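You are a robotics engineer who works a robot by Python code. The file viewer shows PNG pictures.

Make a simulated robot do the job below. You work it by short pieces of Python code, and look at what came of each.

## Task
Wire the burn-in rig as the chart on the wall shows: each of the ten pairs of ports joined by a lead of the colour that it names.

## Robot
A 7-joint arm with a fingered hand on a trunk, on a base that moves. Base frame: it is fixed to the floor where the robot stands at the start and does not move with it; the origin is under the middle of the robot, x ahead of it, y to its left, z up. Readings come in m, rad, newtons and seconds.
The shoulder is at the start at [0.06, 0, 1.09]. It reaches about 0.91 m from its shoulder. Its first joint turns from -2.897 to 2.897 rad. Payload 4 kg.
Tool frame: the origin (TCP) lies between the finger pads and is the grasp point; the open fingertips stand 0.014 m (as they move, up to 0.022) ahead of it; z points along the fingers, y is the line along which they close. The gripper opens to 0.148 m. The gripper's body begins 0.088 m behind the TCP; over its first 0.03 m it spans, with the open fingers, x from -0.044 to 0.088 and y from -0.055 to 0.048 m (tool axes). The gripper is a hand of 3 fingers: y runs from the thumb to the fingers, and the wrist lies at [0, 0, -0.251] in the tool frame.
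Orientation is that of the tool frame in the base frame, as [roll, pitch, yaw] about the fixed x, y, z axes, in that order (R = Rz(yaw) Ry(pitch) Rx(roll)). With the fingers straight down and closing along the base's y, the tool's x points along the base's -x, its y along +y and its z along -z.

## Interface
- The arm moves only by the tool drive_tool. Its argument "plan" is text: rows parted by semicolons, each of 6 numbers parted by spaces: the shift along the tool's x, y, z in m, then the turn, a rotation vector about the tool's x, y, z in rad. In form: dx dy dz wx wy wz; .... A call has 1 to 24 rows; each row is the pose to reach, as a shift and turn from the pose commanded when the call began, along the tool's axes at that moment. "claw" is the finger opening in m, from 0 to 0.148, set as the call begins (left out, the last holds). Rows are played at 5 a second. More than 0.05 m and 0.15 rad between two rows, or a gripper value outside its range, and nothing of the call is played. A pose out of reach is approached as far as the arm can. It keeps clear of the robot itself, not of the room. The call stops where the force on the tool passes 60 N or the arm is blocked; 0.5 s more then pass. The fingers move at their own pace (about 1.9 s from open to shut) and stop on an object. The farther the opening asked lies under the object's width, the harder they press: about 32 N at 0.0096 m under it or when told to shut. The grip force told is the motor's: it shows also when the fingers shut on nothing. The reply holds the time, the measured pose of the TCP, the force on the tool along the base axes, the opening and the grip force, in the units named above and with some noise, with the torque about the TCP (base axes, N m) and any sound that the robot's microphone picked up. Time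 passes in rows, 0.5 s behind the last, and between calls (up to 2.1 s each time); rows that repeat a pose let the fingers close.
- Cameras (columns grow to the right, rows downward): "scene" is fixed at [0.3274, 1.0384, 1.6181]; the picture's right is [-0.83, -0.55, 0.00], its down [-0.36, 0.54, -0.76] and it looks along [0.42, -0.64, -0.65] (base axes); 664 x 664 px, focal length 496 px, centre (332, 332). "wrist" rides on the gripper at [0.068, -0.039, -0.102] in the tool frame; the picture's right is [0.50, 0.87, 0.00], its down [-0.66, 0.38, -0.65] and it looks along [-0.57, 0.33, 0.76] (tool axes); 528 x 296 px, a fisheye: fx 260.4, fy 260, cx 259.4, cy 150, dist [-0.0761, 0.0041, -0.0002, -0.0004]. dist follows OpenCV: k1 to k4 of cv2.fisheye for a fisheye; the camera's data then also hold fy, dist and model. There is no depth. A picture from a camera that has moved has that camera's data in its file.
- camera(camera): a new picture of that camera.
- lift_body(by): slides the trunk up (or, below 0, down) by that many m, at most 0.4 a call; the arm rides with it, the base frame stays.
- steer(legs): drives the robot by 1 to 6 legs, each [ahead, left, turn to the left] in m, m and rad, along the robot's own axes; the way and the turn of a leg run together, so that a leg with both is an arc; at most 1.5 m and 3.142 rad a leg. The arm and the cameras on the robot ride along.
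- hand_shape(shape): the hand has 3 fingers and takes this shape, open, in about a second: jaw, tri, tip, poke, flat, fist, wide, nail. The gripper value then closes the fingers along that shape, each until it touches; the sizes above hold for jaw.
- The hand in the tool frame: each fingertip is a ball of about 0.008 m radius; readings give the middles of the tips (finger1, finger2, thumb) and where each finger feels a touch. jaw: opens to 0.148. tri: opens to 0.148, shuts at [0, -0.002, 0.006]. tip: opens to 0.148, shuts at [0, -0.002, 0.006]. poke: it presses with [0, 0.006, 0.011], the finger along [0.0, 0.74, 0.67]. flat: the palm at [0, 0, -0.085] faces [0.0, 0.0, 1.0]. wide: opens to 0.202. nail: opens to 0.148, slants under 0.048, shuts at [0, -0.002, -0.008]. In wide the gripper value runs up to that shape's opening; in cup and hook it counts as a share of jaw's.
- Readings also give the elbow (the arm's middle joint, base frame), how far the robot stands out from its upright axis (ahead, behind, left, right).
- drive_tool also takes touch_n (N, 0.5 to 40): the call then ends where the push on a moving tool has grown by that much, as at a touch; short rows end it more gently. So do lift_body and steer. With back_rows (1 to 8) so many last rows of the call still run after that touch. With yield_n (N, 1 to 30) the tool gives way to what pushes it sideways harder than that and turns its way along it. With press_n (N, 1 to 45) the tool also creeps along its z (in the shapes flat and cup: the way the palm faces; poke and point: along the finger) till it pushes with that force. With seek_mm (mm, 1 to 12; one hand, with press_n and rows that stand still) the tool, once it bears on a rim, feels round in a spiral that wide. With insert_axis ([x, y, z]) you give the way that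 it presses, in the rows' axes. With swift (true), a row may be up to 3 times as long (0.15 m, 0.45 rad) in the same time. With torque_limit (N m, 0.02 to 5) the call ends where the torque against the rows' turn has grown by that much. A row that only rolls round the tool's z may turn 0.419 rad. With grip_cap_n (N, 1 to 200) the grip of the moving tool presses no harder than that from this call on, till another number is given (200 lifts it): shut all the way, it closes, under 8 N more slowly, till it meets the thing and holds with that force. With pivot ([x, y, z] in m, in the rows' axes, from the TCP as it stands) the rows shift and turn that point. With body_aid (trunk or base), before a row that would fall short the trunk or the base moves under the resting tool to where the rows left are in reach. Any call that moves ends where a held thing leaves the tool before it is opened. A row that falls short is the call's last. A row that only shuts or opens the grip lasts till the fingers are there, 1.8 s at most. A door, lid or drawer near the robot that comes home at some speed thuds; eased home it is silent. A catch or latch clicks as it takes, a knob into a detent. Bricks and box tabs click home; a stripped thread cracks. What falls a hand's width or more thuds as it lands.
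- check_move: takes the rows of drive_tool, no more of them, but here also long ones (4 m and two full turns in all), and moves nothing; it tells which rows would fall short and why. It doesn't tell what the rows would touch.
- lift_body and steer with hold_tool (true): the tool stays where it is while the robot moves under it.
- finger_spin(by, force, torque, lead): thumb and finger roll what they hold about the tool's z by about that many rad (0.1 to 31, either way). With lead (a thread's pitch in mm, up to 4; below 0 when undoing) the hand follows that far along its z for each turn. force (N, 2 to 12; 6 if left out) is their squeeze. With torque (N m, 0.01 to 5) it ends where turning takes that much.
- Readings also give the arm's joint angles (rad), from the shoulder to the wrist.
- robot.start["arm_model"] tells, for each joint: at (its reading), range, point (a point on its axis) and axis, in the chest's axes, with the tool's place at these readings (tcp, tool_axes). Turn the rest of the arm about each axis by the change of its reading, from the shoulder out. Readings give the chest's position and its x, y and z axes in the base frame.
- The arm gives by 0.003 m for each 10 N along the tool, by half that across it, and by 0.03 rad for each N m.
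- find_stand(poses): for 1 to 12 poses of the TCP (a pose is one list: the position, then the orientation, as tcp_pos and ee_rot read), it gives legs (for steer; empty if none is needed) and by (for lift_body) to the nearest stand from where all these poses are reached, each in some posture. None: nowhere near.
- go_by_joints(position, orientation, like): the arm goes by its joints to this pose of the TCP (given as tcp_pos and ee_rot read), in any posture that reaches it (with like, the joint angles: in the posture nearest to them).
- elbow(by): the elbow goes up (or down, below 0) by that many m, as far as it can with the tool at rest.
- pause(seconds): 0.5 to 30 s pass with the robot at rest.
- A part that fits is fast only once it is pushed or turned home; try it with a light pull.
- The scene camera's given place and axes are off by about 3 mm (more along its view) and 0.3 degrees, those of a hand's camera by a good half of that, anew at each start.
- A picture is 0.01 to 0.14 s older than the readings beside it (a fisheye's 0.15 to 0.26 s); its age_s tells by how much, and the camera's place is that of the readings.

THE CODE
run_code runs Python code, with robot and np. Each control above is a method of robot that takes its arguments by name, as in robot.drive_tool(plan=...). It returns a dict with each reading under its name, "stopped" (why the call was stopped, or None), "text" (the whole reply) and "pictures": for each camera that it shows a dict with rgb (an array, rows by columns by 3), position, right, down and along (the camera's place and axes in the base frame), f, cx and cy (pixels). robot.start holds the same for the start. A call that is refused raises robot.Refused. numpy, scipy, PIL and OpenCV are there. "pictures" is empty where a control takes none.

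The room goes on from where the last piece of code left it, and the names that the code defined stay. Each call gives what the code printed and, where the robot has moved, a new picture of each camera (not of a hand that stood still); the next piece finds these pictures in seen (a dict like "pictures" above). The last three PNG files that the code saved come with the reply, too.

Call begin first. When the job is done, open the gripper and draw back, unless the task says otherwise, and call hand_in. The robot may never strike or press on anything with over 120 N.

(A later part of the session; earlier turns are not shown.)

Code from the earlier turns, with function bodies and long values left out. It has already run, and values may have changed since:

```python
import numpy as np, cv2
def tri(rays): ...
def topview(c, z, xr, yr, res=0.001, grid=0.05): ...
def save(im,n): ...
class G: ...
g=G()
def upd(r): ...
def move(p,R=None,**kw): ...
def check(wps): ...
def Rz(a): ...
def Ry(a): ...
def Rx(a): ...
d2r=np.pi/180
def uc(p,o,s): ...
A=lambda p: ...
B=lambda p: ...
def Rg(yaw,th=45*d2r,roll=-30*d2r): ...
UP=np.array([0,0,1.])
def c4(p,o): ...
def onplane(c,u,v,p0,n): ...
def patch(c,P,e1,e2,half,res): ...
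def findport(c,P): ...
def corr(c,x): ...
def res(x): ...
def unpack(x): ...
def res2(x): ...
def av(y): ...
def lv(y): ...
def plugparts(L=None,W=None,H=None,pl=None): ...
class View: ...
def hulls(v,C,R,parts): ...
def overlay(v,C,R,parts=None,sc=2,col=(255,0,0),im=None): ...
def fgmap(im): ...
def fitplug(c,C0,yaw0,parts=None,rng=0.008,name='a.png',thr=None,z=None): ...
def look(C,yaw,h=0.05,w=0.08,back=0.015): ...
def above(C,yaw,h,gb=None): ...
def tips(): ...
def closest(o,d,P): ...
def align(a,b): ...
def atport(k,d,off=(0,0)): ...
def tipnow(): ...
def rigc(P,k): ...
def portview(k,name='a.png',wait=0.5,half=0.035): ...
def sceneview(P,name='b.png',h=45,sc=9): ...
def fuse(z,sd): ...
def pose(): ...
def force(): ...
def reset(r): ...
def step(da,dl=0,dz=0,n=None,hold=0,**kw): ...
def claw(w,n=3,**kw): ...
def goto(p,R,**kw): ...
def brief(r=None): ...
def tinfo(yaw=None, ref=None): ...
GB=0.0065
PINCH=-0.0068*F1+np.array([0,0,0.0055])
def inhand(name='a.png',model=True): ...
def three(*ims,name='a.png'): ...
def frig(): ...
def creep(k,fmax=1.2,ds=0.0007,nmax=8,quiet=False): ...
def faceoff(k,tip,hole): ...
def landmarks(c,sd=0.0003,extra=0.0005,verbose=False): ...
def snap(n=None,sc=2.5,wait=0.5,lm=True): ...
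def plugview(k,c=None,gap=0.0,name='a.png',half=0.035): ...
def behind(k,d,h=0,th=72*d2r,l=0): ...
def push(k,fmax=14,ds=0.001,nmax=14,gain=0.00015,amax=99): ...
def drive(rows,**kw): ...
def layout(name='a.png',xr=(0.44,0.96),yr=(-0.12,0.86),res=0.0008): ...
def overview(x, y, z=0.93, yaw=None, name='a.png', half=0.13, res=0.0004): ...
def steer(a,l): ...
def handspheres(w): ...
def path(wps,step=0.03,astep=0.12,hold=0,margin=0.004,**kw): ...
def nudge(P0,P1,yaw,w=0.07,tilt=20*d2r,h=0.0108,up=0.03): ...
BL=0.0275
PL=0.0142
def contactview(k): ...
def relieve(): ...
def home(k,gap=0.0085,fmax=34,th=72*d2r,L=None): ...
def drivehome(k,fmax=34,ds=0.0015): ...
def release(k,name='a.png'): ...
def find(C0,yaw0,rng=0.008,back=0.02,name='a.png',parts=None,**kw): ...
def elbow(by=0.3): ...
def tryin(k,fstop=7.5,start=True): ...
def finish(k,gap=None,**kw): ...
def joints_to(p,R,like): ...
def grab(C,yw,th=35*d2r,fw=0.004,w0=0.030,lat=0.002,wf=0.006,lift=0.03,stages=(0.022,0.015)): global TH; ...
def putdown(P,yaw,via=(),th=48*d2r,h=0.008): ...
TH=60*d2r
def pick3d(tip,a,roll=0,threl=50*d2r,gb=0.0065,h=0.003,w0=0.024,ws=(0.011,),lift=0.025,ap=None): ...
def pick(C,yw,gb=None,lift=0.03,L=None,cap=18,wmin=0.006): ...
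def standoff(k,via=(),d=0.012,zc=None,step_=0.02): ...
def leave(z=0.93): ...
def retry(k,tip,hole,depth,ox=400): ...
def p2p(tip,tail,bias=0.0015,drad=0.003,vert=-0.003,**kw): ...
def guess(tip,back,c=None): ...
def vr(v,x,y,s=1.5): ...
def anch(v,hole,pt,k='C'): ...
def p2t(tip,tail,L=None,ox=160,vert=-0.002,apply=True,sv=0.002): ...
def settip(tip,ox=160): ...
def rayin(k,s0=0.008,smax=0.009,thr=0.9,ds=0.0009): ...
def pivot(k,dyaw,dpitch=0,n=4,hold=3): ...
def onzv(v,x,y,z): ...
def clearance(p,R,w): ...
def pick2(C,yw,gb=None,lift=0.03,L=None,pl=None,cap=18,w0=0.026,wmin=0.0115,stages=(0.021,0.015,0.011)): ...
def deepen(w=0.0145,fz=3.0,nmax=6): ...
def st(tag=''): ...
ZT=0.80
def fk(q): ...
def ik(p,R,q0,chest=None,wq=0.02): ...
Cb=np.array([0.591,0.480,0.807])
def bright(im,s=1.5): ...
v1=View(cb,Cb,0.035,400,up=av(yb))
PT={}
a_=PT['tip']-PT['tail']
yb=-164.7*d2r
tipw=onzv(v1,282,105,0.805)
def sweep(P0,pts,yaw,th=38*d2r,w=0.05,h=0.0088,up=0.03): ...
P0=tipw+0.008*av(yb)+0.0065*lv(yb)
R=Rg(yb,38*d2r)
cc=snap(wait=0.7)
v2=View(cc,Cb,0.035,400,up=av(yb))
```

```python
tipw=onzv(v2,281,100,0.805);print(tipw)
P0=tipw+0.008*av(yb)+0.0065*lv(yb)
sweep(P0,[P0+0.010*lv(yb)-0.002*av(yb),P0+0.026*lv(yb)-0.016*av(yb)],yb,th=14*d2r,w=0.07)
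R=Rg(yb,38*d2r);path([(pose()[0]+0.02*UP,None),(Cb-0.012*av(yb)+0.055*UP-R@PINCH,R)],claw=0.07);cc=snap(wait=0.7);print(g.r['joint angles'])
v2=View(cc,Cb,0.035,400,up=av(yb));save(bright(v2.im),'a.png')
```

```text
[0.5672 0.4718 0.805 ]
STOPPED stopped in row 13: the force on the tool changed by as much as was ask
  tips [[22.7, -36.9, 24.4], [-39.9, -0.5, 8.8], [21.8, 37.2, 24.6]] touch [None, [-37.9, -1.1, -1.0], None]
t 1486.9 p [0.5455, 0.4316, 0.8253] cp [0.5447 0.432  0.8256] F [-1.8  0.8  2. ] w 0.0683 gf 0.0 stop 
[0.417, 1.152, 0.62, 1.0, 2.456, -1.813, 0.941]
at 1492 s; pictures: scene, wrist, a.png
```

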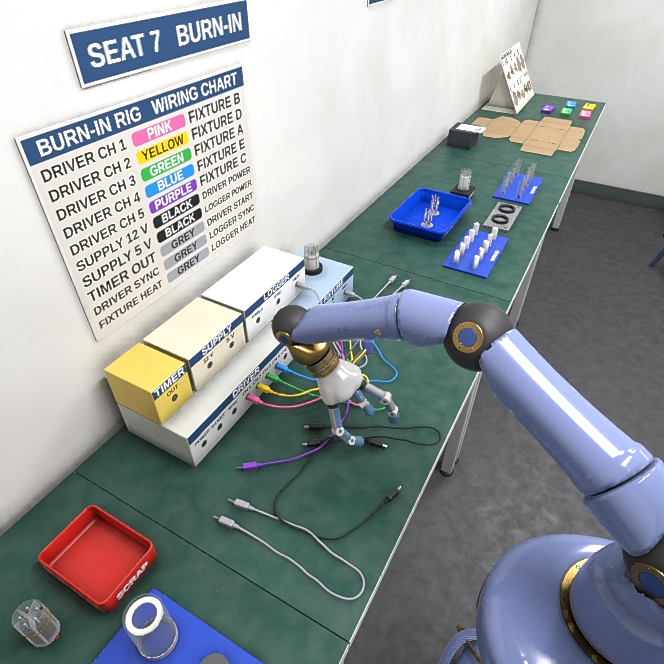

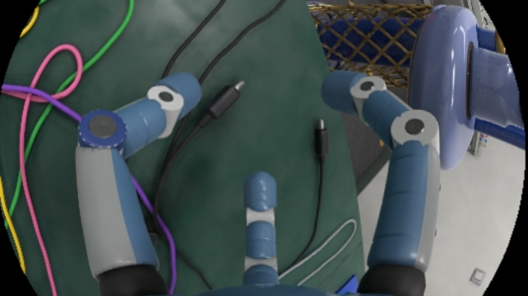

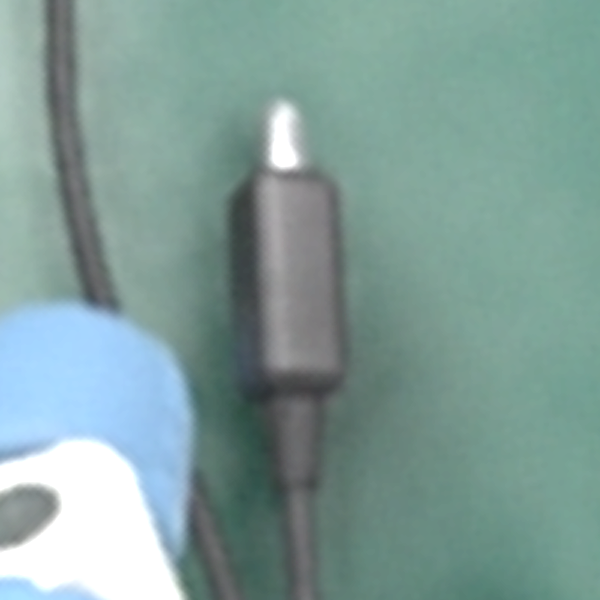

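```python
A_=onzv(v2,283,98,0.805);B_=onzv(v2,298,487,0.809);a_=A_-B_;yb=np.arctan2(a_[1],a_[0]);Cb=A_-av(yb)*(0.0105+BL/2);Cb[2]=0.8065;print(Cb,yb/d2r,np.linalg.norm(a_))
def pinch(C,yw,th=45*d2r,gb=0.002,w0=0.024,stages=(0.019,0.015,0.012),wf=0.008,cap=200,fz=1.2):
    R=Rg(yw,th);g.yaw=yw
    at=lambda h:np.array([C[0],C[1],ZT+0.008+h])-gb*av(yw)-R@PINCH
    claw(w0,4,grip_cap_n=200);p0,_=pose();pa=at(0.024)
    path([([p0[0],p0[1],max(p0[2],pa[2])],None),([pa[0],pa[1],max(p0[2],pa[2])],R),(pa,R)],step=0.012);snap()
    goto(at(0.010),R,step=0.005,margin=None)
    r=move(at(-0.004),R,step=0.001,touch_n=2.0,margin=None);print('h %.1f'%((g.cp[2]-at(0)[2])*1000),end='');tinfo()
    for w in stages:
        step(0,0,-0.0007,n=1,hold=3,claw=w)
        for i in range(4):
            if force()[2]>fz or g.cp[2]<at(-0.001)[2]: break
            step(0,0,-0.0007,n=1,hold=2)
        print(w,'h %.1f'%((g.cp[2]-at(0)[2])*1000),'F',force().round(1),'w',g.r['width'],'gf',g.r['finger_force'],end='');tinfo()
    claw(wf,6,grip_cap_n=cap);print('F',force().round(1),'w',g.r['width'],'gf',g.r['finger_force'],end='');tinfo()
    p,R=pose();g.tip=R.T@(C+av(yw)*(BL/2+PL)-p);g.ax=R.T@av(yw);g.rad=np.linalg.norm(g.tip-PINCH)
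pinch(Cb,yb,th=42*d2r)
step(0,0,0.02,n=8);brief();tinfo();o,im=inhand()
```

```text
[0.5902 0.4786 0.8065] -164.29671658910104 0.047681037127403174
STOPPED stopped in row 7: the force on the tool changed by as much as was aske
h 4.6  tips [[18.2, -0.9, 30.8], [-3.5, -17.7, 10.8], [-3.3, 18.0, 10.2]] touch []
0.019 h 2.6 F [-0.1 -0.3  1.6] w 0.0175 gf 0.7  tips [[15.7, -0.3, 24.9], [-2.0, -14.5, 8.9], [-2.4, 14.3, 9.7]] touch [None, None, [0.4, 12.2, 0.0]]
0.015 h 1.1 F [ 0.8 -1.3  3.4] w 0.0153 gf 1.5  tips [[13.2, -0.4, 22.9], [-1.2, -12.8, 9.2], [-2.1, 12.8, 9.0]] touch [None, [-1.8, -6.2, 9.6], [0.4, 11.0, 1.6]]
0.012 h 0.4 F [ 0.7 -0.9  4.5] w 0.0145 gf 7.2  tips [[7.1, -0.4, 20.7], [-0.3, -12.5, 9.8], [-1.7, 11.5, 9.7]] touch [[11.3, -3.2, 11.6], [-1.0, -6.2, 11.0], [-0.9, 7.3, 6.9]]
F [-0.5 -0.9  7. ] w 0.0139 gf 20.1  tips [[5.0, -0.2, 19.3], [-1.1, -10.9, 11.0], [-1.4, 10.6, 9.5]] touch [[8.4, -1.9, 11.0], [-0.8, -6.2, 11.8], [-0.8, 6.1, 9.6]]
t 1510.3 p [0.5902, 0.4782, 0.8372] cp [0.5909 0.4787 0.8371] F [ 0.4 -1.2  0. ] w 0.0134 gf 13.4 stop 
  tips [[4.2, -1.4, 38.7], [-1.3, -10.2, 29.4], [-1.0, 11.3, 29.4]] touch [[6.7, -0.7, 31.1], [-1.9, -5.3, 29.6], [-0.6, 7.3, 29.8]]
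at 1511 s; pictures: scene, wrist, a.png
```

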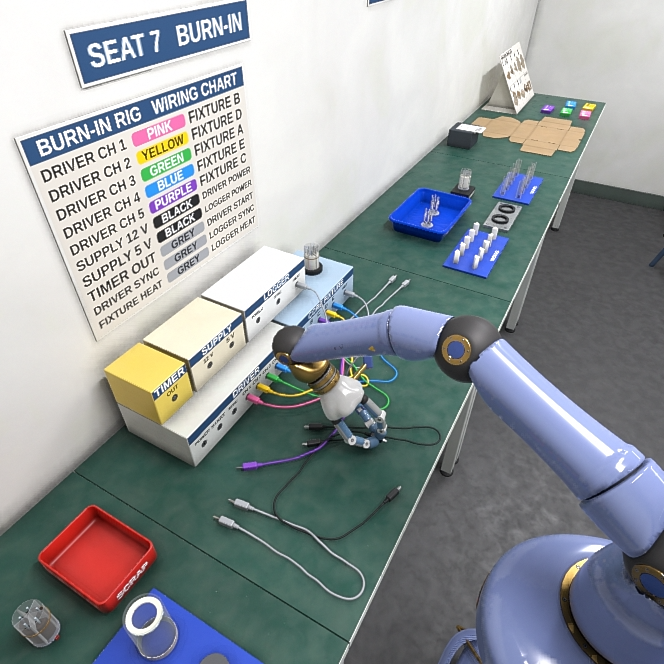

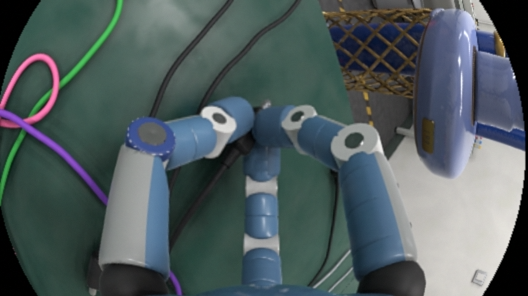

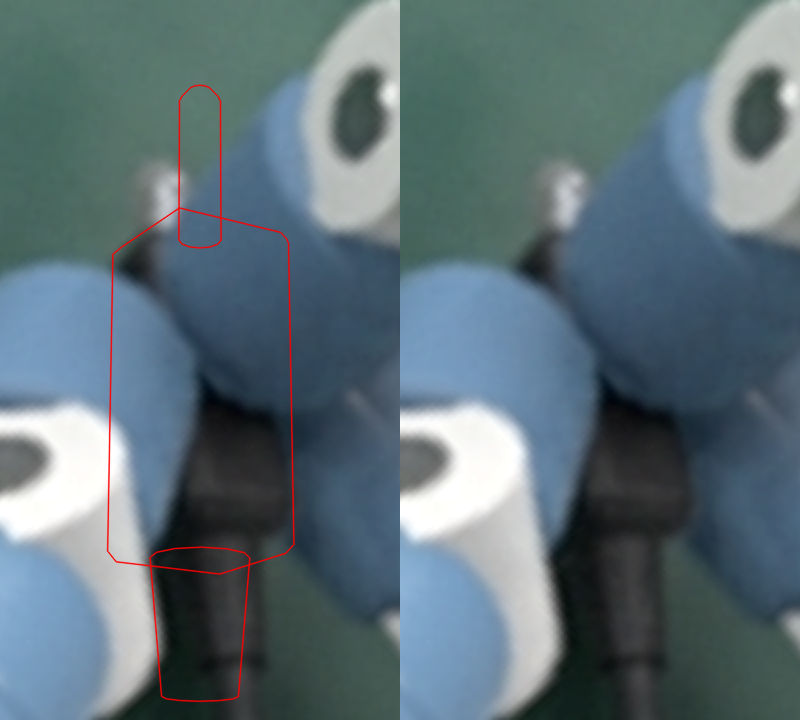

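```python
def carry(pts,th,step_=0.01,astep=0.08,margin=0.002):
    W=[]
    for x,y,h,yw_ in pts:
        R=Rg(yw_*d2r,th);W.append((np.array([x,y,ZT+h])-R@PINCH,R))
    g.yaw=pts[-1][3]*d2r
    r=path(W,step=step_,astep=astep,margin=margin);brief();tinfo();print(g.r['joint angles']);return r
carry([(0.625,0.468,0.05,-135),(0.68,0.468,0.055,-90)],42*d2r)
sceneview(np.array([0.68,0.52,0.82]),h=60,sc=6)
if g.r['width']>0.008 and not g.r['stopped']:
    carry([(0.735,0.50,0.055,-45),(0.785,0.555,0.04,-5)],46*d2r)
    if g.r['width']>0.008 and not g.r['stopped']:
        putdown((0.798,0.580),8*d2r,th=46*d2r)
        p,R=pose();move(p+[-0.03,-0.02,0.05],R,claw=0.07);c=snap(wait=0.7);save(topview(c,0.805,(0.60,0.87),(0.46,0.72),0.0004),'a.png')
```

```text
t 1514.7 p [0.6774, 0.4652, 0.8618] cp [0.679  0.4661 0.8629] F [ 0.4 -1.   0.3] w 0.0139 gf 20.5 stop 
  tips [[4.1, -1.0, 63.1], [-1.0, -10.3, 56.8], [-1.8, 11.1, 54.8]] touch [[5.2, -2.7, 56.3], [-1.4, -5.5, 56.0], [-2.6, 6.8, 55.6]]
[0.346, 0.977, 0.623, 1.477, 1.833, -1.354, 0.25]
t 1519.0 p [0.7869, 0.557, 0.8482] cp [0.7863 0.5559 0.8485] F [ 0.4 -0.1 -0.6] w 0.0139 gf 20.3 stop 
  tips [[4.0, -1.0, 48.9], [-0.6, -10.3, 42.3], [-1.2, 11.1, 40.3]] touch [[3.1, -1.6, 43.4], [-1.2, -5.7, 41.6], [-1.8, 6.1, 42.2]]
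[0.545, 0.897, 0.63, 1.803, 0.806, -0.435, -0.089]
STOPPED stopped in row 9: the force on the tool changed by as much as was aske
  tips [[4.0, -1.0, 22.1], [-0.6, -11.0, 14.6], [-1.3, 10.3, 15.2]] touch [[5.0, -2.3, 16.1], [-0.2, -6.5, 15.0], [-0.9, 6.3, 14.9]]
at 1527 s; pictures: scene, wrist, b.png, a.png
```

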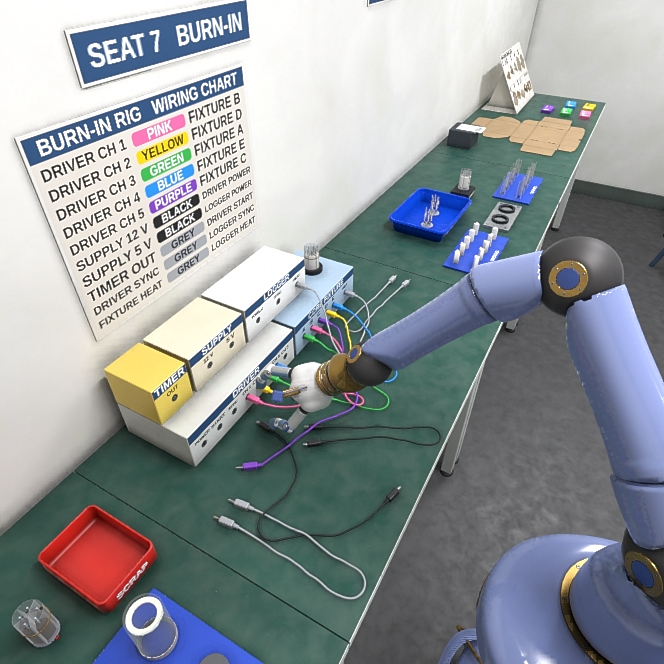

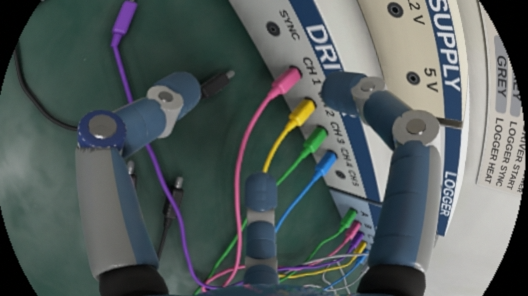

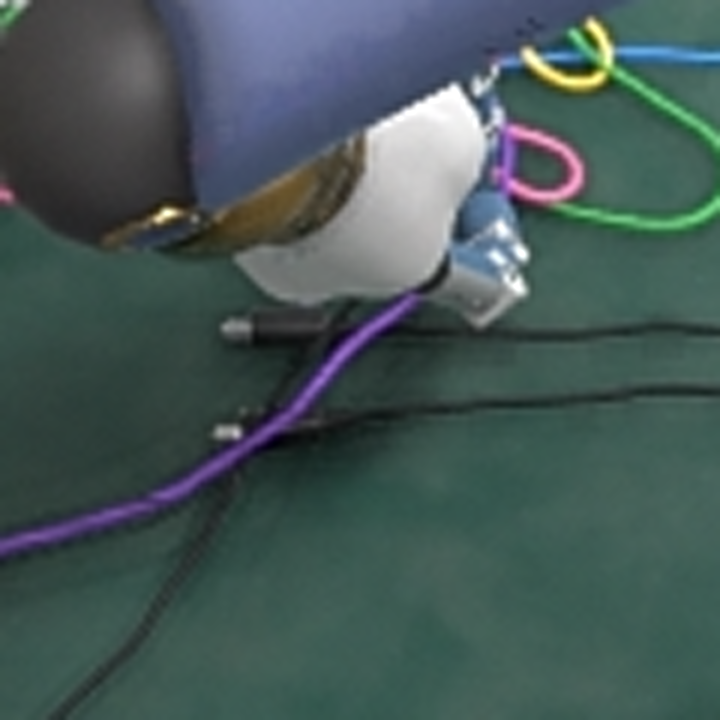

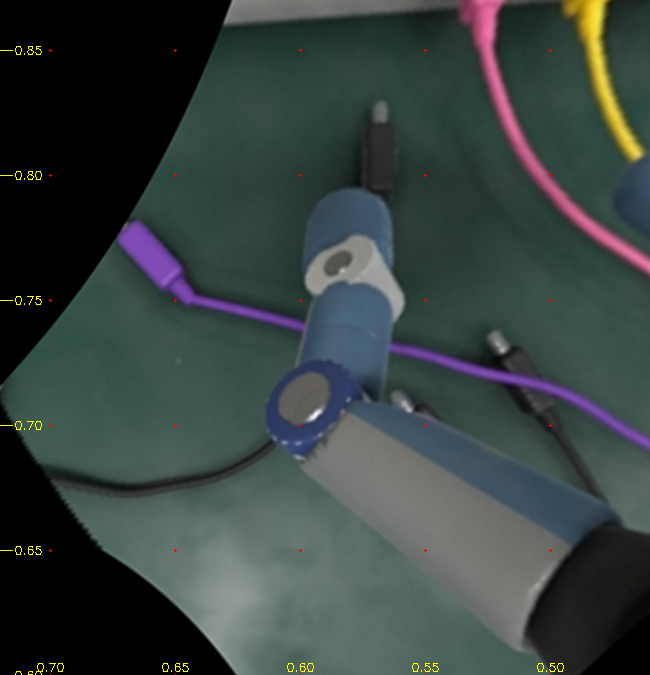

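```python
p,R=pose();move(p+[-0.04,0,0.04],R)
steer(-0.02,-0.15)
R=Rg(42*d2r,TH);joints_to(np.array([0.73,0.62,0.92]),R,[0.0,0.8,0,2.0,-0.7,-0.8,1.5])
C,yw=find(np.array([0.767,0.659,0.806]),42*d2r)
```

```text
base [0.0649, 0.4522, 0.005] None
joints [-0.288, 0.716, -0.312, 1.885, -1.051, -0.819, 1.749] elbow [0.3637, 0.517, 1.2936] None
plug [0.7665 0.6583 0.8058] yaw 42.4 shift mm [-0.4695 -0.6511] score 0.81
joints [-0.316, 0.883, -0.291, 1.778, -0.922, -0.829, 1.672] elbow [0.3947, 0.5328, 1.2509]
at 1535 s; pictures: scene, wrist, a.png
```

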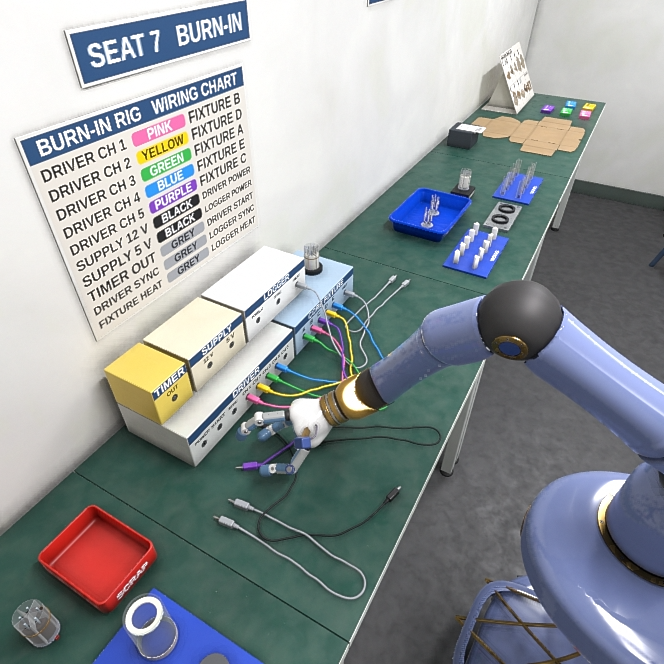

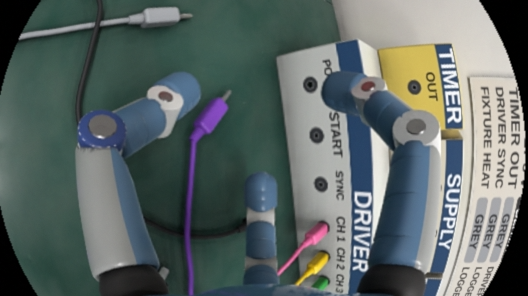

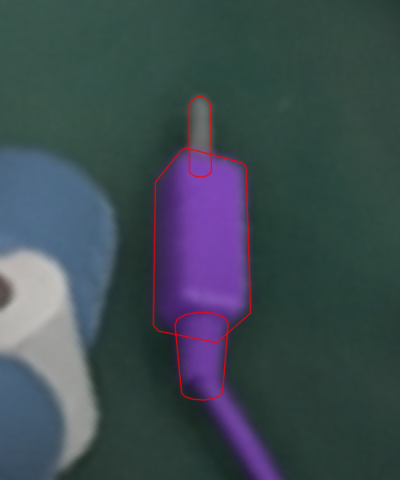

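```python
def pick2(C,yw,gb=None,lift=0.03,L=None,pl=None,cap=20,wf=0.005,w0=0.026,wmin=0.0110,stages=(0.021,0.015,0.011),dzs=(-0.0018,-0.002,-0.001)):
    g.yaw=yw;gb=gb or GB;claw(w0,4,grip_cap_n=200)
    goto(*above(C,yw,0.022,gb),step=0.012);snap()
    goto(*above(C,yw,0.009,gb),step=0.005,margin=None)
    r=move(*above(C,yw,-0.004,gb),step=0.001,touch_n=2.5,margin=None);z0=g.cp[2]
    print('z0 %.1f'%((z0-above(C,yw,0,gb)[0][2])*1000),r['stopped'] is not None,end='');tinfo()
    for w,dz in zip(stages,dzs):
        step(0,0,dz,n=3,hold=2,claw=w);print('F',force().round(1),'w',g.r['width'],end='');tinfo()
    claw(wf,7,grip_cap_n=cap);print('F',force().round(1),'w',g.r['width'],'gf',g.r['finger_force'],end='');tinfo()
    p,R=pose();p[2]=z0-0.0025
    g.tip=R.T@(C+av(yw)*((L or BL)/2+(pl or PL))-p);g.ax=R.T@av(yw);g.rad=np.linalg.norm(g.tip-PINCH)
    if g.r['width']<wmin: print('POOR HOLD');return False
    r=step(0,0,lift,n=8);brief();tinfo()
    return not r['stopped'] and g.r['width']>wmin-0.001
if pick2(C,yw):
    carry([(0.73,0.61,0.09,35),(0.66,0.52,0.125,20),(0.63,0.42,0.115,5),(0.66,0.37,0.10,0)],TH,step_=0.014)
    sceneview(np.array([0.68,0.45,0.82]),h=70,sc=6)
    standoff('CH5',zc=0.885,step_=0.014)
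```

```text
STOPPED stopped in row 10: the force on the tool changed by as much as was ask
z0 4.4 True  tips [[14.0, -0.3, 36.4], [-0.5, -18.1, 8.8], [0.3, 17.4, 9.8]] touch [None, [-16.5, -32.6, -0.2], [6.2, 16.9, 0.3]]
F [-0.2  0.7  1.4] w 0.0183  tips [[12.5, 0.2, 30.9], [0.9, -13.6, 10.1], [1.2, 13.9, 8.6]] touch [None, [-15.1, -27.5, 0.2], [3.9, 8.4, 6.1]]
F [ 0.1 -0.2  1.3] w 0.0156  tips [[9.8, 0.1, 25.5], [1.8, -12.7, 8.5], [0.8, 12.5, 8.4]] touch [None, [1.1, -5.4, 9.1], [2.0, 7.2, 6.8]]
F [ 0.4 -0.3  2.2] w 0.0136  tips [[1.4, -0.1, 19.4], [1.7, -12.0, 10.6], [1.5, 10.8, 8.5]] touch [[6.3, -3.8, 11.9], [1.8, -6.8, 11.6], [1.3, 5.3, 8.8]]
F [0.4 0.1 2.8] w 0.0136 gf 20.3  tips [[1.4, -0.8, 18.0], [1.7, -12.0, 10.6], [1.5, 10.8, 8.5]] touch [[6.6, -2.8, 11.7], [2.7, -7.3, 10.4], [2.5, 5.4, 9.5]]
t 1550.1 p [0.7611, 0.6527, 0.8458] cp [0.761  0.653  0.8459] F [ 0.2  0.3 -0.6] w 0.0132 gf 14.2 stop 
  tips [[-0.1, -1.3, 47.8], [1.3, -11.5, 38.5], [1.0, 10.7, 37.6]] touch [[3.9, -1.2, 40.3], [1.6, -5.5, 38.6], [1.2, 5.0, 38.8]]
t 1556.7 p [0.6595, 0.371, 0.9094] cp [0.6589 0.3703 0.9089] F [ 0.6 -0.1 -0.9] w 0.0109 gf 14.1 stop 
  tips [[2.4, -0.8, 111.0], [2.8, -11.6, 104.3], [1.4, 10.1, 101.2]] touch [[5.7, -3.7, 105.2], [2.5, -6.6, 103.6], [2.3, 5.0, 102.2]]
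[-0.206, 0.604, -0.522, 2.316, -0.452, -0.867, 1.499]
t 1562.6 p [0.8326, 0.3941, 0.8472] cp [0.8318 0.3944 0.8455] F [-0.07  0.02  0.04] w 0.0109 gf 13.2 stop 
  tips [[2.4, 0.6, 46.8], [2.8, -11.6, 41.0], [1.4, 10.0, 37.7]] touch [[4.0, -3.4, 41.3], [2.9, -7.8, 41.2], [1.5, 4.9, 38.4]]
tip [-12.6498  -0.8655  -1.2443] joints [-0.117, 1.002, -0.386, 1.627, -0.525, -0.627, 1.689] elbow [0.4251, 0.4762, 1.2142]
at 1563 s; pictures: scene, wrist, b.png, a.png
```

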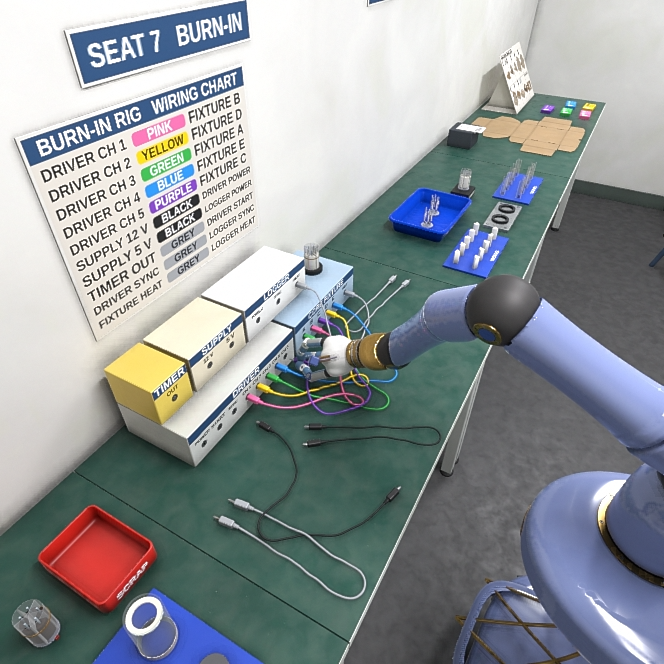

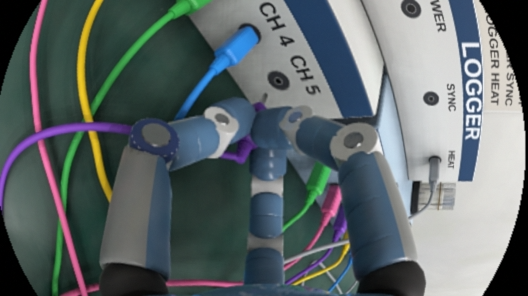

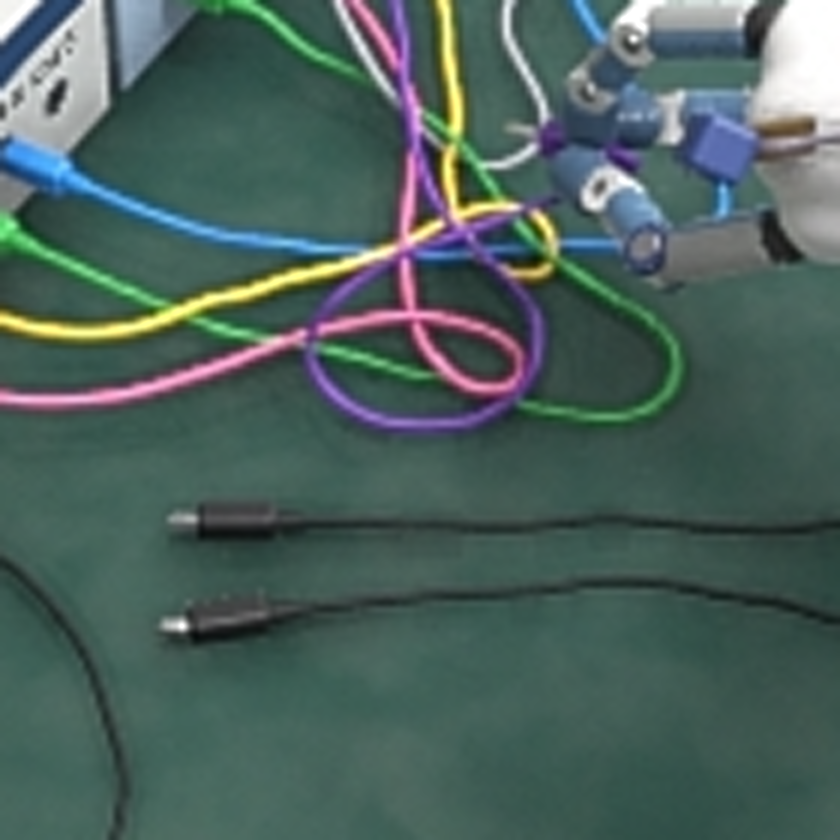

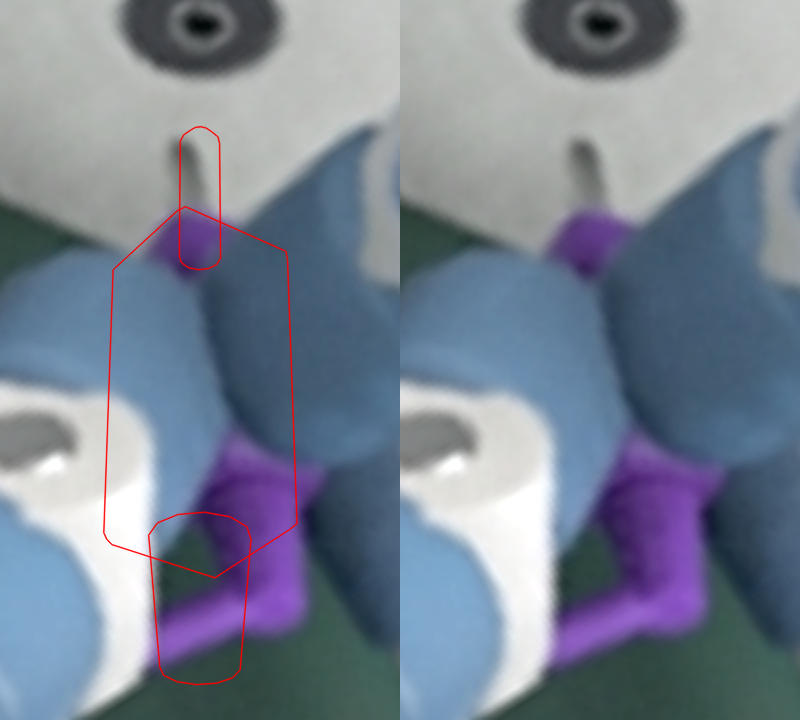

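```python
p2p((180,138),(277,603),vert=-0.0035)
goto(*atport('CH5',0.011),step=0.004,astep=0.04);o,im=inhand();brief();tinfo()
```

```text
res [ 0.57 -1.94  1.67 -1.14] tip moved [ 1.4  0.  -3.1] pitch -10.1 yaw 3.6
t 1565.0 p [0.8296, 0.3994, 0.8445] cp [0.8293 0.3989 0.8443] F [-0.06 -0.29  0.  ] w 0.0108 gf 13.1 stop 
  tips [[0.3, 0.4, 46.4], [2.9, -11.8, 40.3], [3.2, 9.7, 36.9]] touch [[5.5, -3.3, 41.0], [3.1, -7.6, 40.0], [3.5, 4.8, 37.4]]
at 1565 s; pictures: scene, wrist, a.png
```

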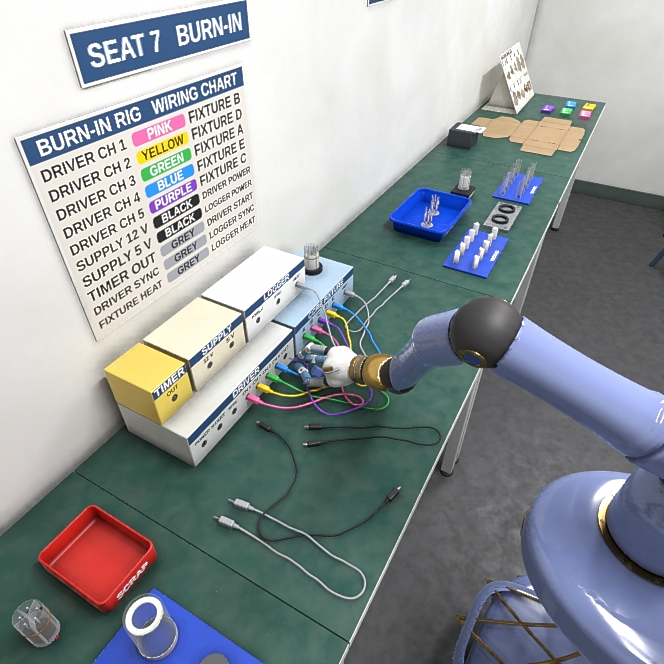

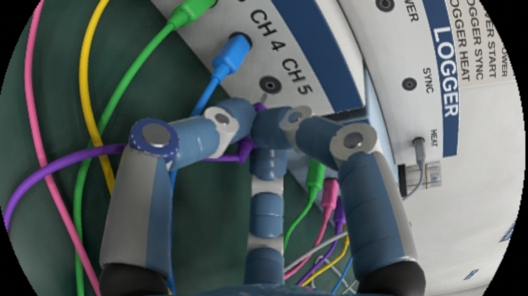

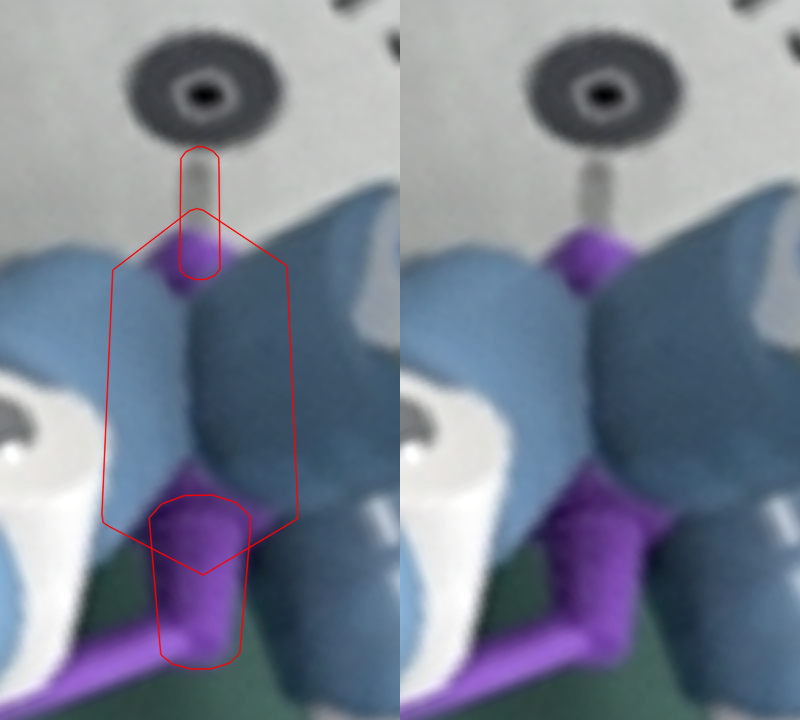

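```python
settip((197,156))
st_,depth=tryin('CH5',fstop=5.0);print(st_,depth);contactview('CH5');tinfo();brief()
```

```text
-2.1 [0.  0.4 0. ]; -1.2 [-0.   0.   0.1]; -0.0 [0.4 0.3 0.4]; 0.6 [-0.8  0.4  0.5]; 1.5 [-0.6  0.8  0.2]; 2.0 [-1.9  0.8  0.8]; 2.6 [-3.  -0.1  1.1]; 3.2 [-4.   0.4  1.1]; 3.9 [-4.9  0.3  1. ]; 5.5 [-3.3 -0.1  0.7]; 6.4 [-3.5  0.3  1.1]; 7.2 [-4.1  0.   1.4]; 7.7 [-5.4  0.2  0.8]; 
tip [ 9.6941 -0.5535  0.7233]
in 7.697400956037662
tip in port frame (a,l,z) mm [ 9.6941 -0.5535  0.7233] F [-5.38 -0.26  0.93]
  tips [[1.7, 0.0, 46.8], [2.5, -12.9, 41.9], [2.9, 9.1, 38.6]] touch [[6.4, -3.2, 41.2], [3.1, -7.1, 40.7], [2.7, 4.2, 39.0]]
t 1580.3 p [0.8478, 0.3987, 0.8463] cp [0.8496 0.3991 0.8453] F [-5.38 -0.26  0.93] w 0.0094 gf 13.9 stop
at 1580 s; pictures: scene, wrist, a.png
```

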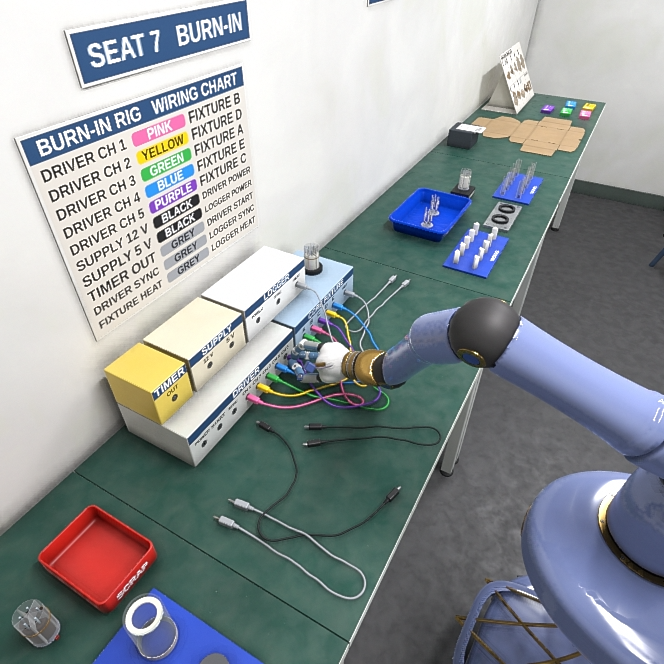

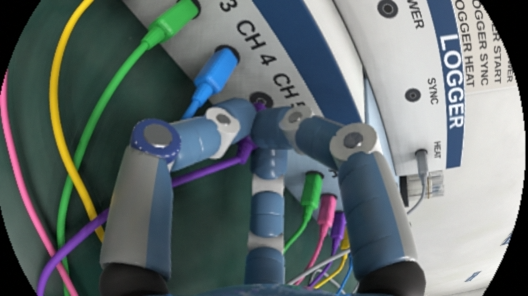

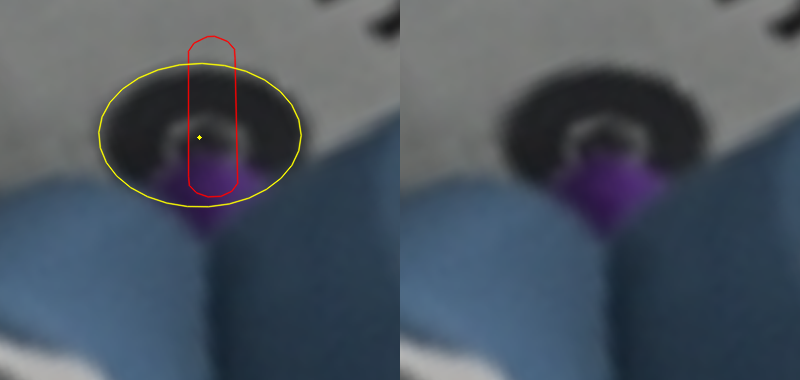

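```python
if home('CH5',gap=0.008): release('CH5');leave()
layout('b.png')
```

```text
F [-0.6  0.1  1.3] w 0.0012  tips [[8.4, -0.2, 43.6], [3.7, -8.2, 29.9], [4.4, 8.0, 29.5]] touch [[12.2, -1.7, 39.5], [5.7, -3.8, 32.1], [5.0, 2.7, 31.0]]
0.1 [-4. -1.  3.] ; 0.4 [-7. -1.  5.] ; 1.3 [-9. -1.  4.] ; 2.0 [-11.  -1.   4.] ; 3.9 [-10.  -2.   4.] ; 5.7 [-9. -1.  3.] snap; 6.5 [-11.  -1.   3.] ; 6.9 [-14.  -1.   3.] ; 7.6 [-16.   1.   4.] ; 8.3 [-18.   1.   3.] ; 8.9 [-21.   2.   3.] ; 
SNAP None
j [0.077, 0.653, -0.136, 1.972, -0.464, -0.635, 1.391]
at 1609 s; pictures: scene, wrist, a.png, b.png
```

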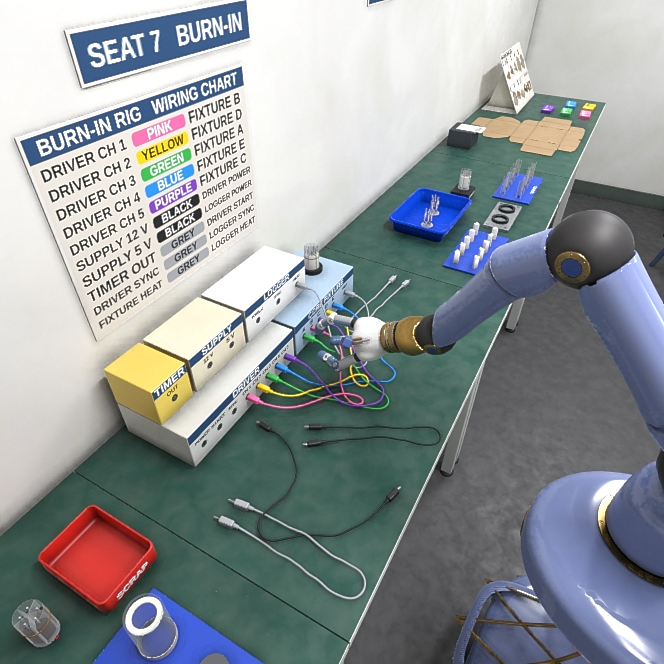

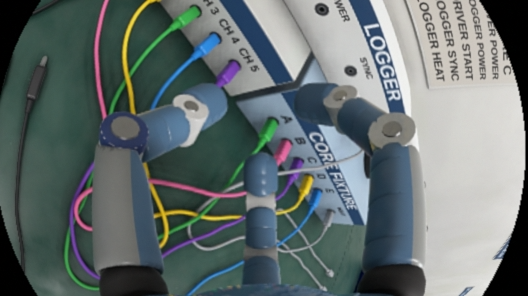

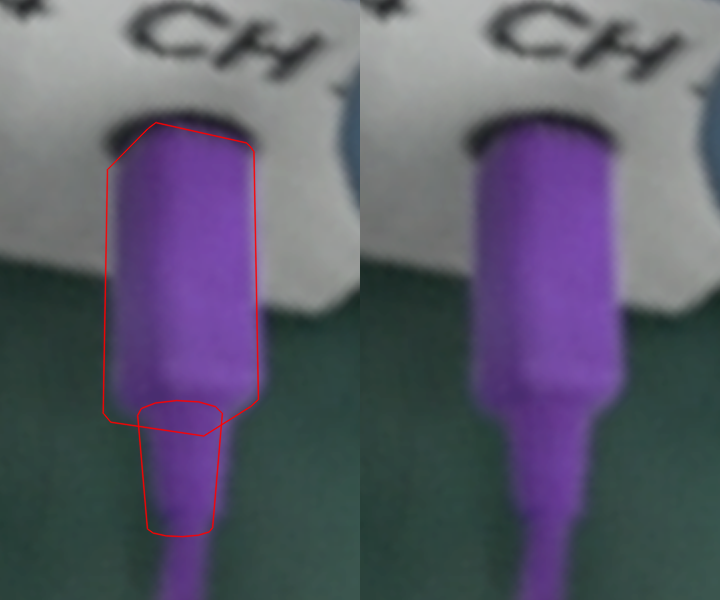

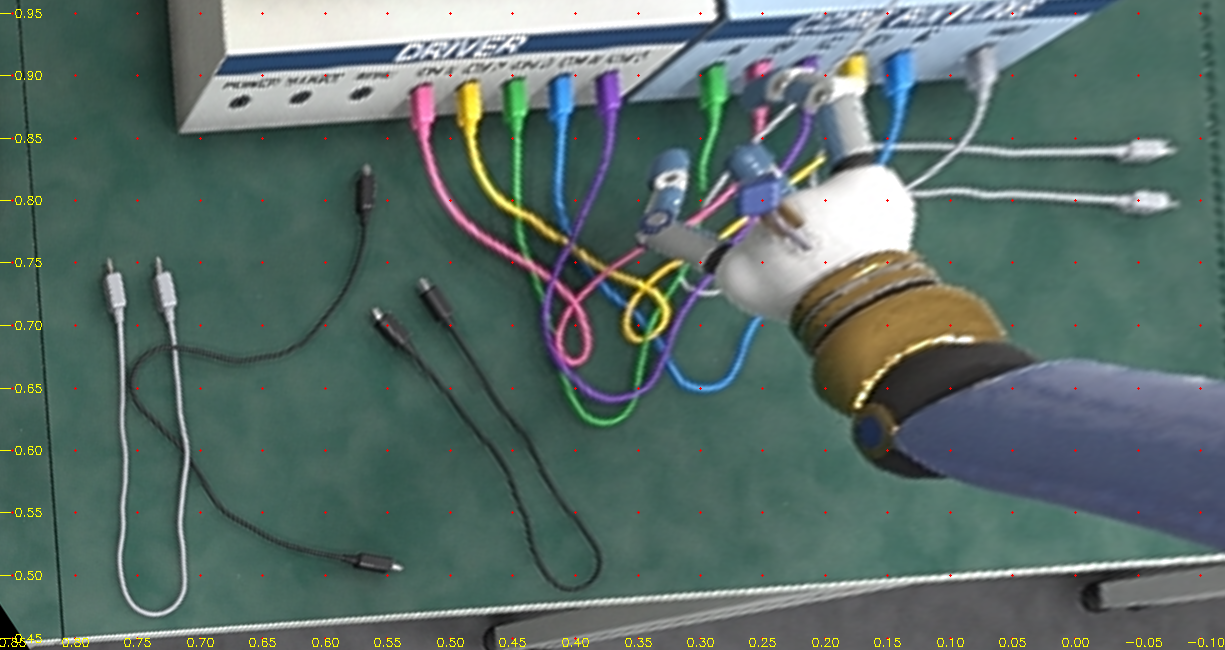

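```python
p,R=pose();move([0.72,0.44,0.94],R)
steer(-0.01,0.22)
R=Rg(8*d2r,TH);joints_to(np.array([0.69,0.72,0.92]),R,[0.0,0.7,0,2.2,0,-0.8,1.1])
C,yw=find(np.array([0.725,0.728,0.806]),10*d2r)
```

```text
base [0.0551, 0.6771, 0.005] None
joints [0.054, 0.552, 0.096, 2.201, -0.101, -0.651, 1.03] elbow [0.3195, 0.6719, 1.3316] None
plug [0.7265 0.728  0.8058] yaw 11.9 shift mm [ 1.4695 -0.0155] score 0.86
joints [0.08, 0.737, 0.108, 2.126, -0.168, -0.761, 1.021] elbow [0.3637, 0.6631, 1.2884]
at 1615 s; pictures: scene, wrist, a.png
```

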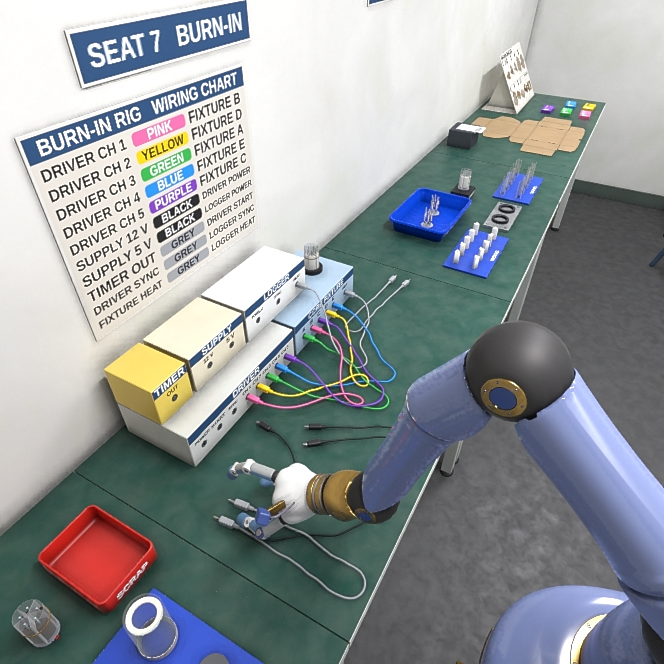

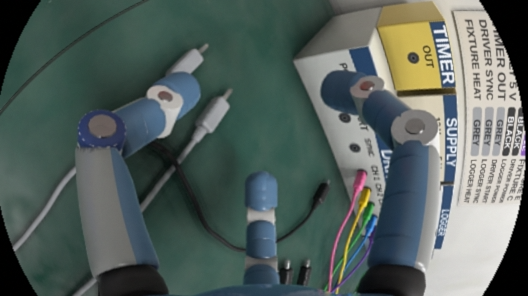

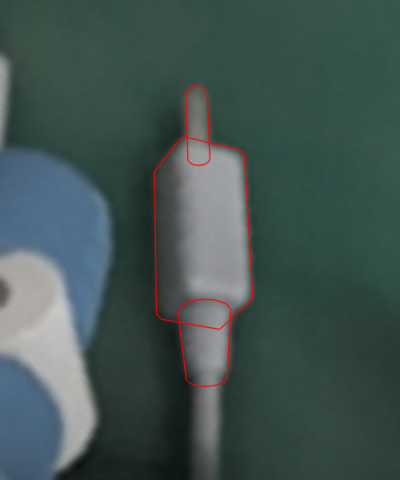

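```python
if pick2(C,yw,w0=0.023,dzs=(-0.0008,-0.002,-0.001),lift=0.022):
    carry([(0.76,0.70,0.035,8),(0.80,0.65,0.04,4)],TH,step_=0.008)
    standoff('START',step_=0.01)
```

```text
STOPPED stopped in row 11: the force on the tool changed by as much as was ask
z0 3.8 True  tips [[14.7, 0.5, 33.5], [0.1, -16.8, 9.2], [0.6, 16.9, 9.0]] touch [None, [1.7, -19.8, 1.2], [5.9, 14.7, 1.0]]
F [ 0.1 -0.4  1. ] w 0.0233  tips [[14.3, -0.7, 32.6], [-0.5, -16.2, 9.7], [-0.1, 16.3, 8.5]] touch [None, [-17.3, -30.5, 0.4], [5.6, 14.1, 0.1]]
F [-0.4 -0.2  0.2] w 0.0141  tips [[3.2, 0.3, 20.8], [1.5, -11.1, 13.3], [0.6, 12.5, 9.3]] touch [None, [0.8, -5.7, 12.3], [1.7, 6.0, 10.8]]
F [-0.8 -0.2  3. ] w 0.0104  tips [[7.5, 0.4, 22.8], [3.7, -13.1, 10.8], [1.4, 11.4, 9.8]] touch [None, [3.6, -7.4, 11.3], [3.1, 5.4, 7.9]]
F [-0.4 -0.6  2.6] w 0.0088 gf 12.6  tips [[4.4, 1.0, 19.3], [1.7, -12.9, 11.6], [1.4, 9.8, 10.1]] touch [[7.9, -3.5, 12.9], [3.4, -6.9, 12.4], [2.1, 4.2, 11.1]]
POOR HOLD
at 1629 s; pictures: scene, wrist
```

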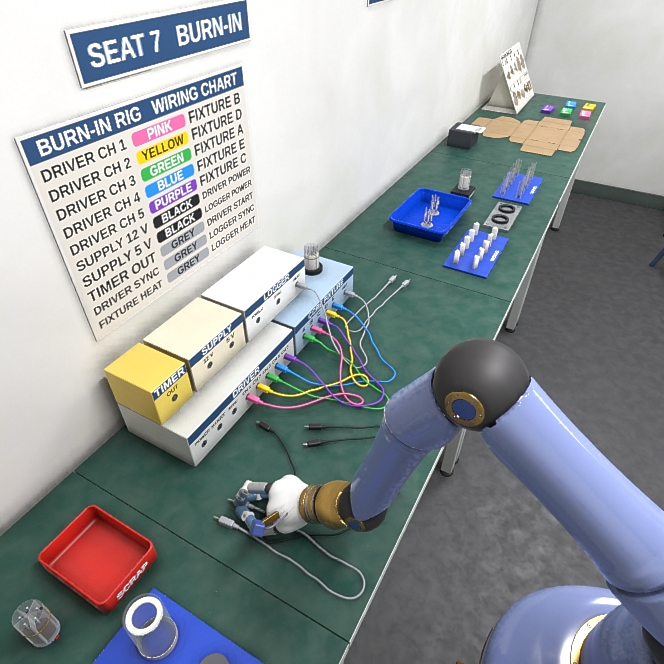

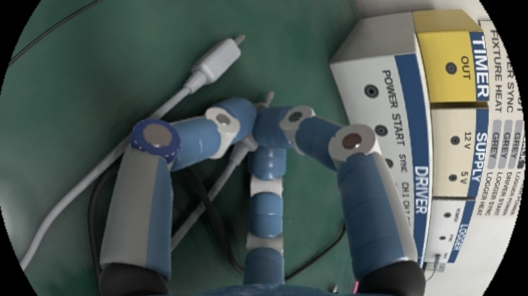

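```python
def settle(fz,nmax=6,d=0.0007):
    for i in range(nmax):
        if force()[2]>fz: break
        step(0,0,-d,n=1,hold=3)
def pick3(C,yw,gb=None,lift=0.03,L=None,pl=None,cap=22,wf=0.005,w0=0.024,wmin=0.0110,stages=((0.0205,3.5),(0.017,3.5),(0.0135,3.0),(0.010,1.5))):
    g.yaw=yw;gb=gb or GB;claw(w0,4,grip_cap_n=200)
    goto(*above(C,yw,0.022,gb),step=0.012,margin=0.001);snap()
    goto(*above(C,yw,0.009,gb),step=0.005,margin=None)
    r=move(*above(C,yw,-0.004,gb),step=0.001,touch_n=2.5,margin=None);z0=g.cp[2];zr=above(C,yw,0,gb)[0][2]
    print('z0 %.1f'%((z0-zr)*1000),r['stopped'] is not None,end='');tinfo();upd(robot.pause(seconds=0.5))
    for w,fz in stages:
        settle(fz,nmax=4);claw(w,4);print(w,'h %.1f'%((g.cp[2]-zr)*1000),'F',force().round(1),'w',g.r['width'],'gf',g.r['finger_force'],end='');tinfo()
    claw(wf,7,grip_cap_n=cap);print('F',force().round(1),'w',g.r['width'],'gf',g.r['finger_force'],end='');tinfo()
    p,R=pose();p[2]=zr+0.0015
    g.tip=R.T@(C+av(yw)*((L or BL)/2+(pl or PL))-p);g.ax=R.T@av(yw);g.rad=np.linalg.norm(g.tip-PINCH)
    if g.r['width']<wmin: print('POOR HOLD');return False
    r=step(0,0,lift,n=8);brief();tinfo()
    return not r['stopped'] and g.r['width']>wmin-0.001
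step(0,0,0.001,n=1,hold=4,claw=0.022,grip_cap_n=200);step(0,0,0.03,n=5)
C,yw=find(C,yw,rng=0.004)
ok=pick3(C,yw,lift=0.022);o,im=inhand('b.png')
```

```text
plug [0.7284 0.7294 0.8058] yaw 14.6 shift mm [1.8849 1.4472] score 0.86
joints [0.12, 0.738, 0.133, 2.112, -0.218, -0.742, 1.023] elbow [0.3635, 0.6537, 1.2893]
STOPPED stopped in row 9: the force on the tool changed by as much as was aske
z0 4.3 True  tips [[15.8, 0.6, 35.8], [0.1, -17.6, 9.1], [-0.1, 16.6, 9.8]] touch [None, None, [5.5, 15.2, -0.1]]
0.0205 h 2.9 F [-0.1  0.1  1.7] w 0.0187 gf 0.1  tips [[14.0, -0.4, 31.9], [1.6, -17.0, 8.6], [0.9, 16.3, 8.9]] touch [None, [0.3, -18.8, -0.5], [5.8, 15.7, -0.6]]
0.017 h 1.5 F [-0.2 -0.2  1.5] w 0.0151 gf 0.9  tips [[9.4, 0.7, 27.9], [0.9, -12.7, 10.5], [0.4, 13.5, 9.2]] touch [None, [0.5, -6.6, 9.8], [4.5, 9.2, 3.9]]
0.0135 h 0.6 F [-0.7  0.2  2.1] w 0.012 gf 1.0  tips [[8.0, 0.4, 23.7], [2.1, -13.4, 10.1], [2.2, 11.0, 8.6]] touch [None, [3.2, -6.4, 9.7], [2.5, 6.9, 5.8]]
0.01 h 0.6 F [-0.8  0.   1.8] w 0.0094 gf 0.8  tips [[7.9, 0.3, 23.4], [2.1, -13.4, 10.1], [2.2, 11.0, 8.6]] touch [None, [2.0, -6.7, 9.5], [5.1, 6.6, 5.0]]
F [-0.4 -0.   0.8] w 0.0079 gf 6.7  tips [[4.5, 0.5, 20.3], [3.5, -12.6, 11.3], [2.2, 10.2, 8.6]] touch [[8.1, -2.9, 13.1], [3.2, -6.6, 10.9], [2.6, 4.9, 9.5]]
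POOR HOLD
at 1657 s; pictures: scene, wrist, a.png, b.png
```

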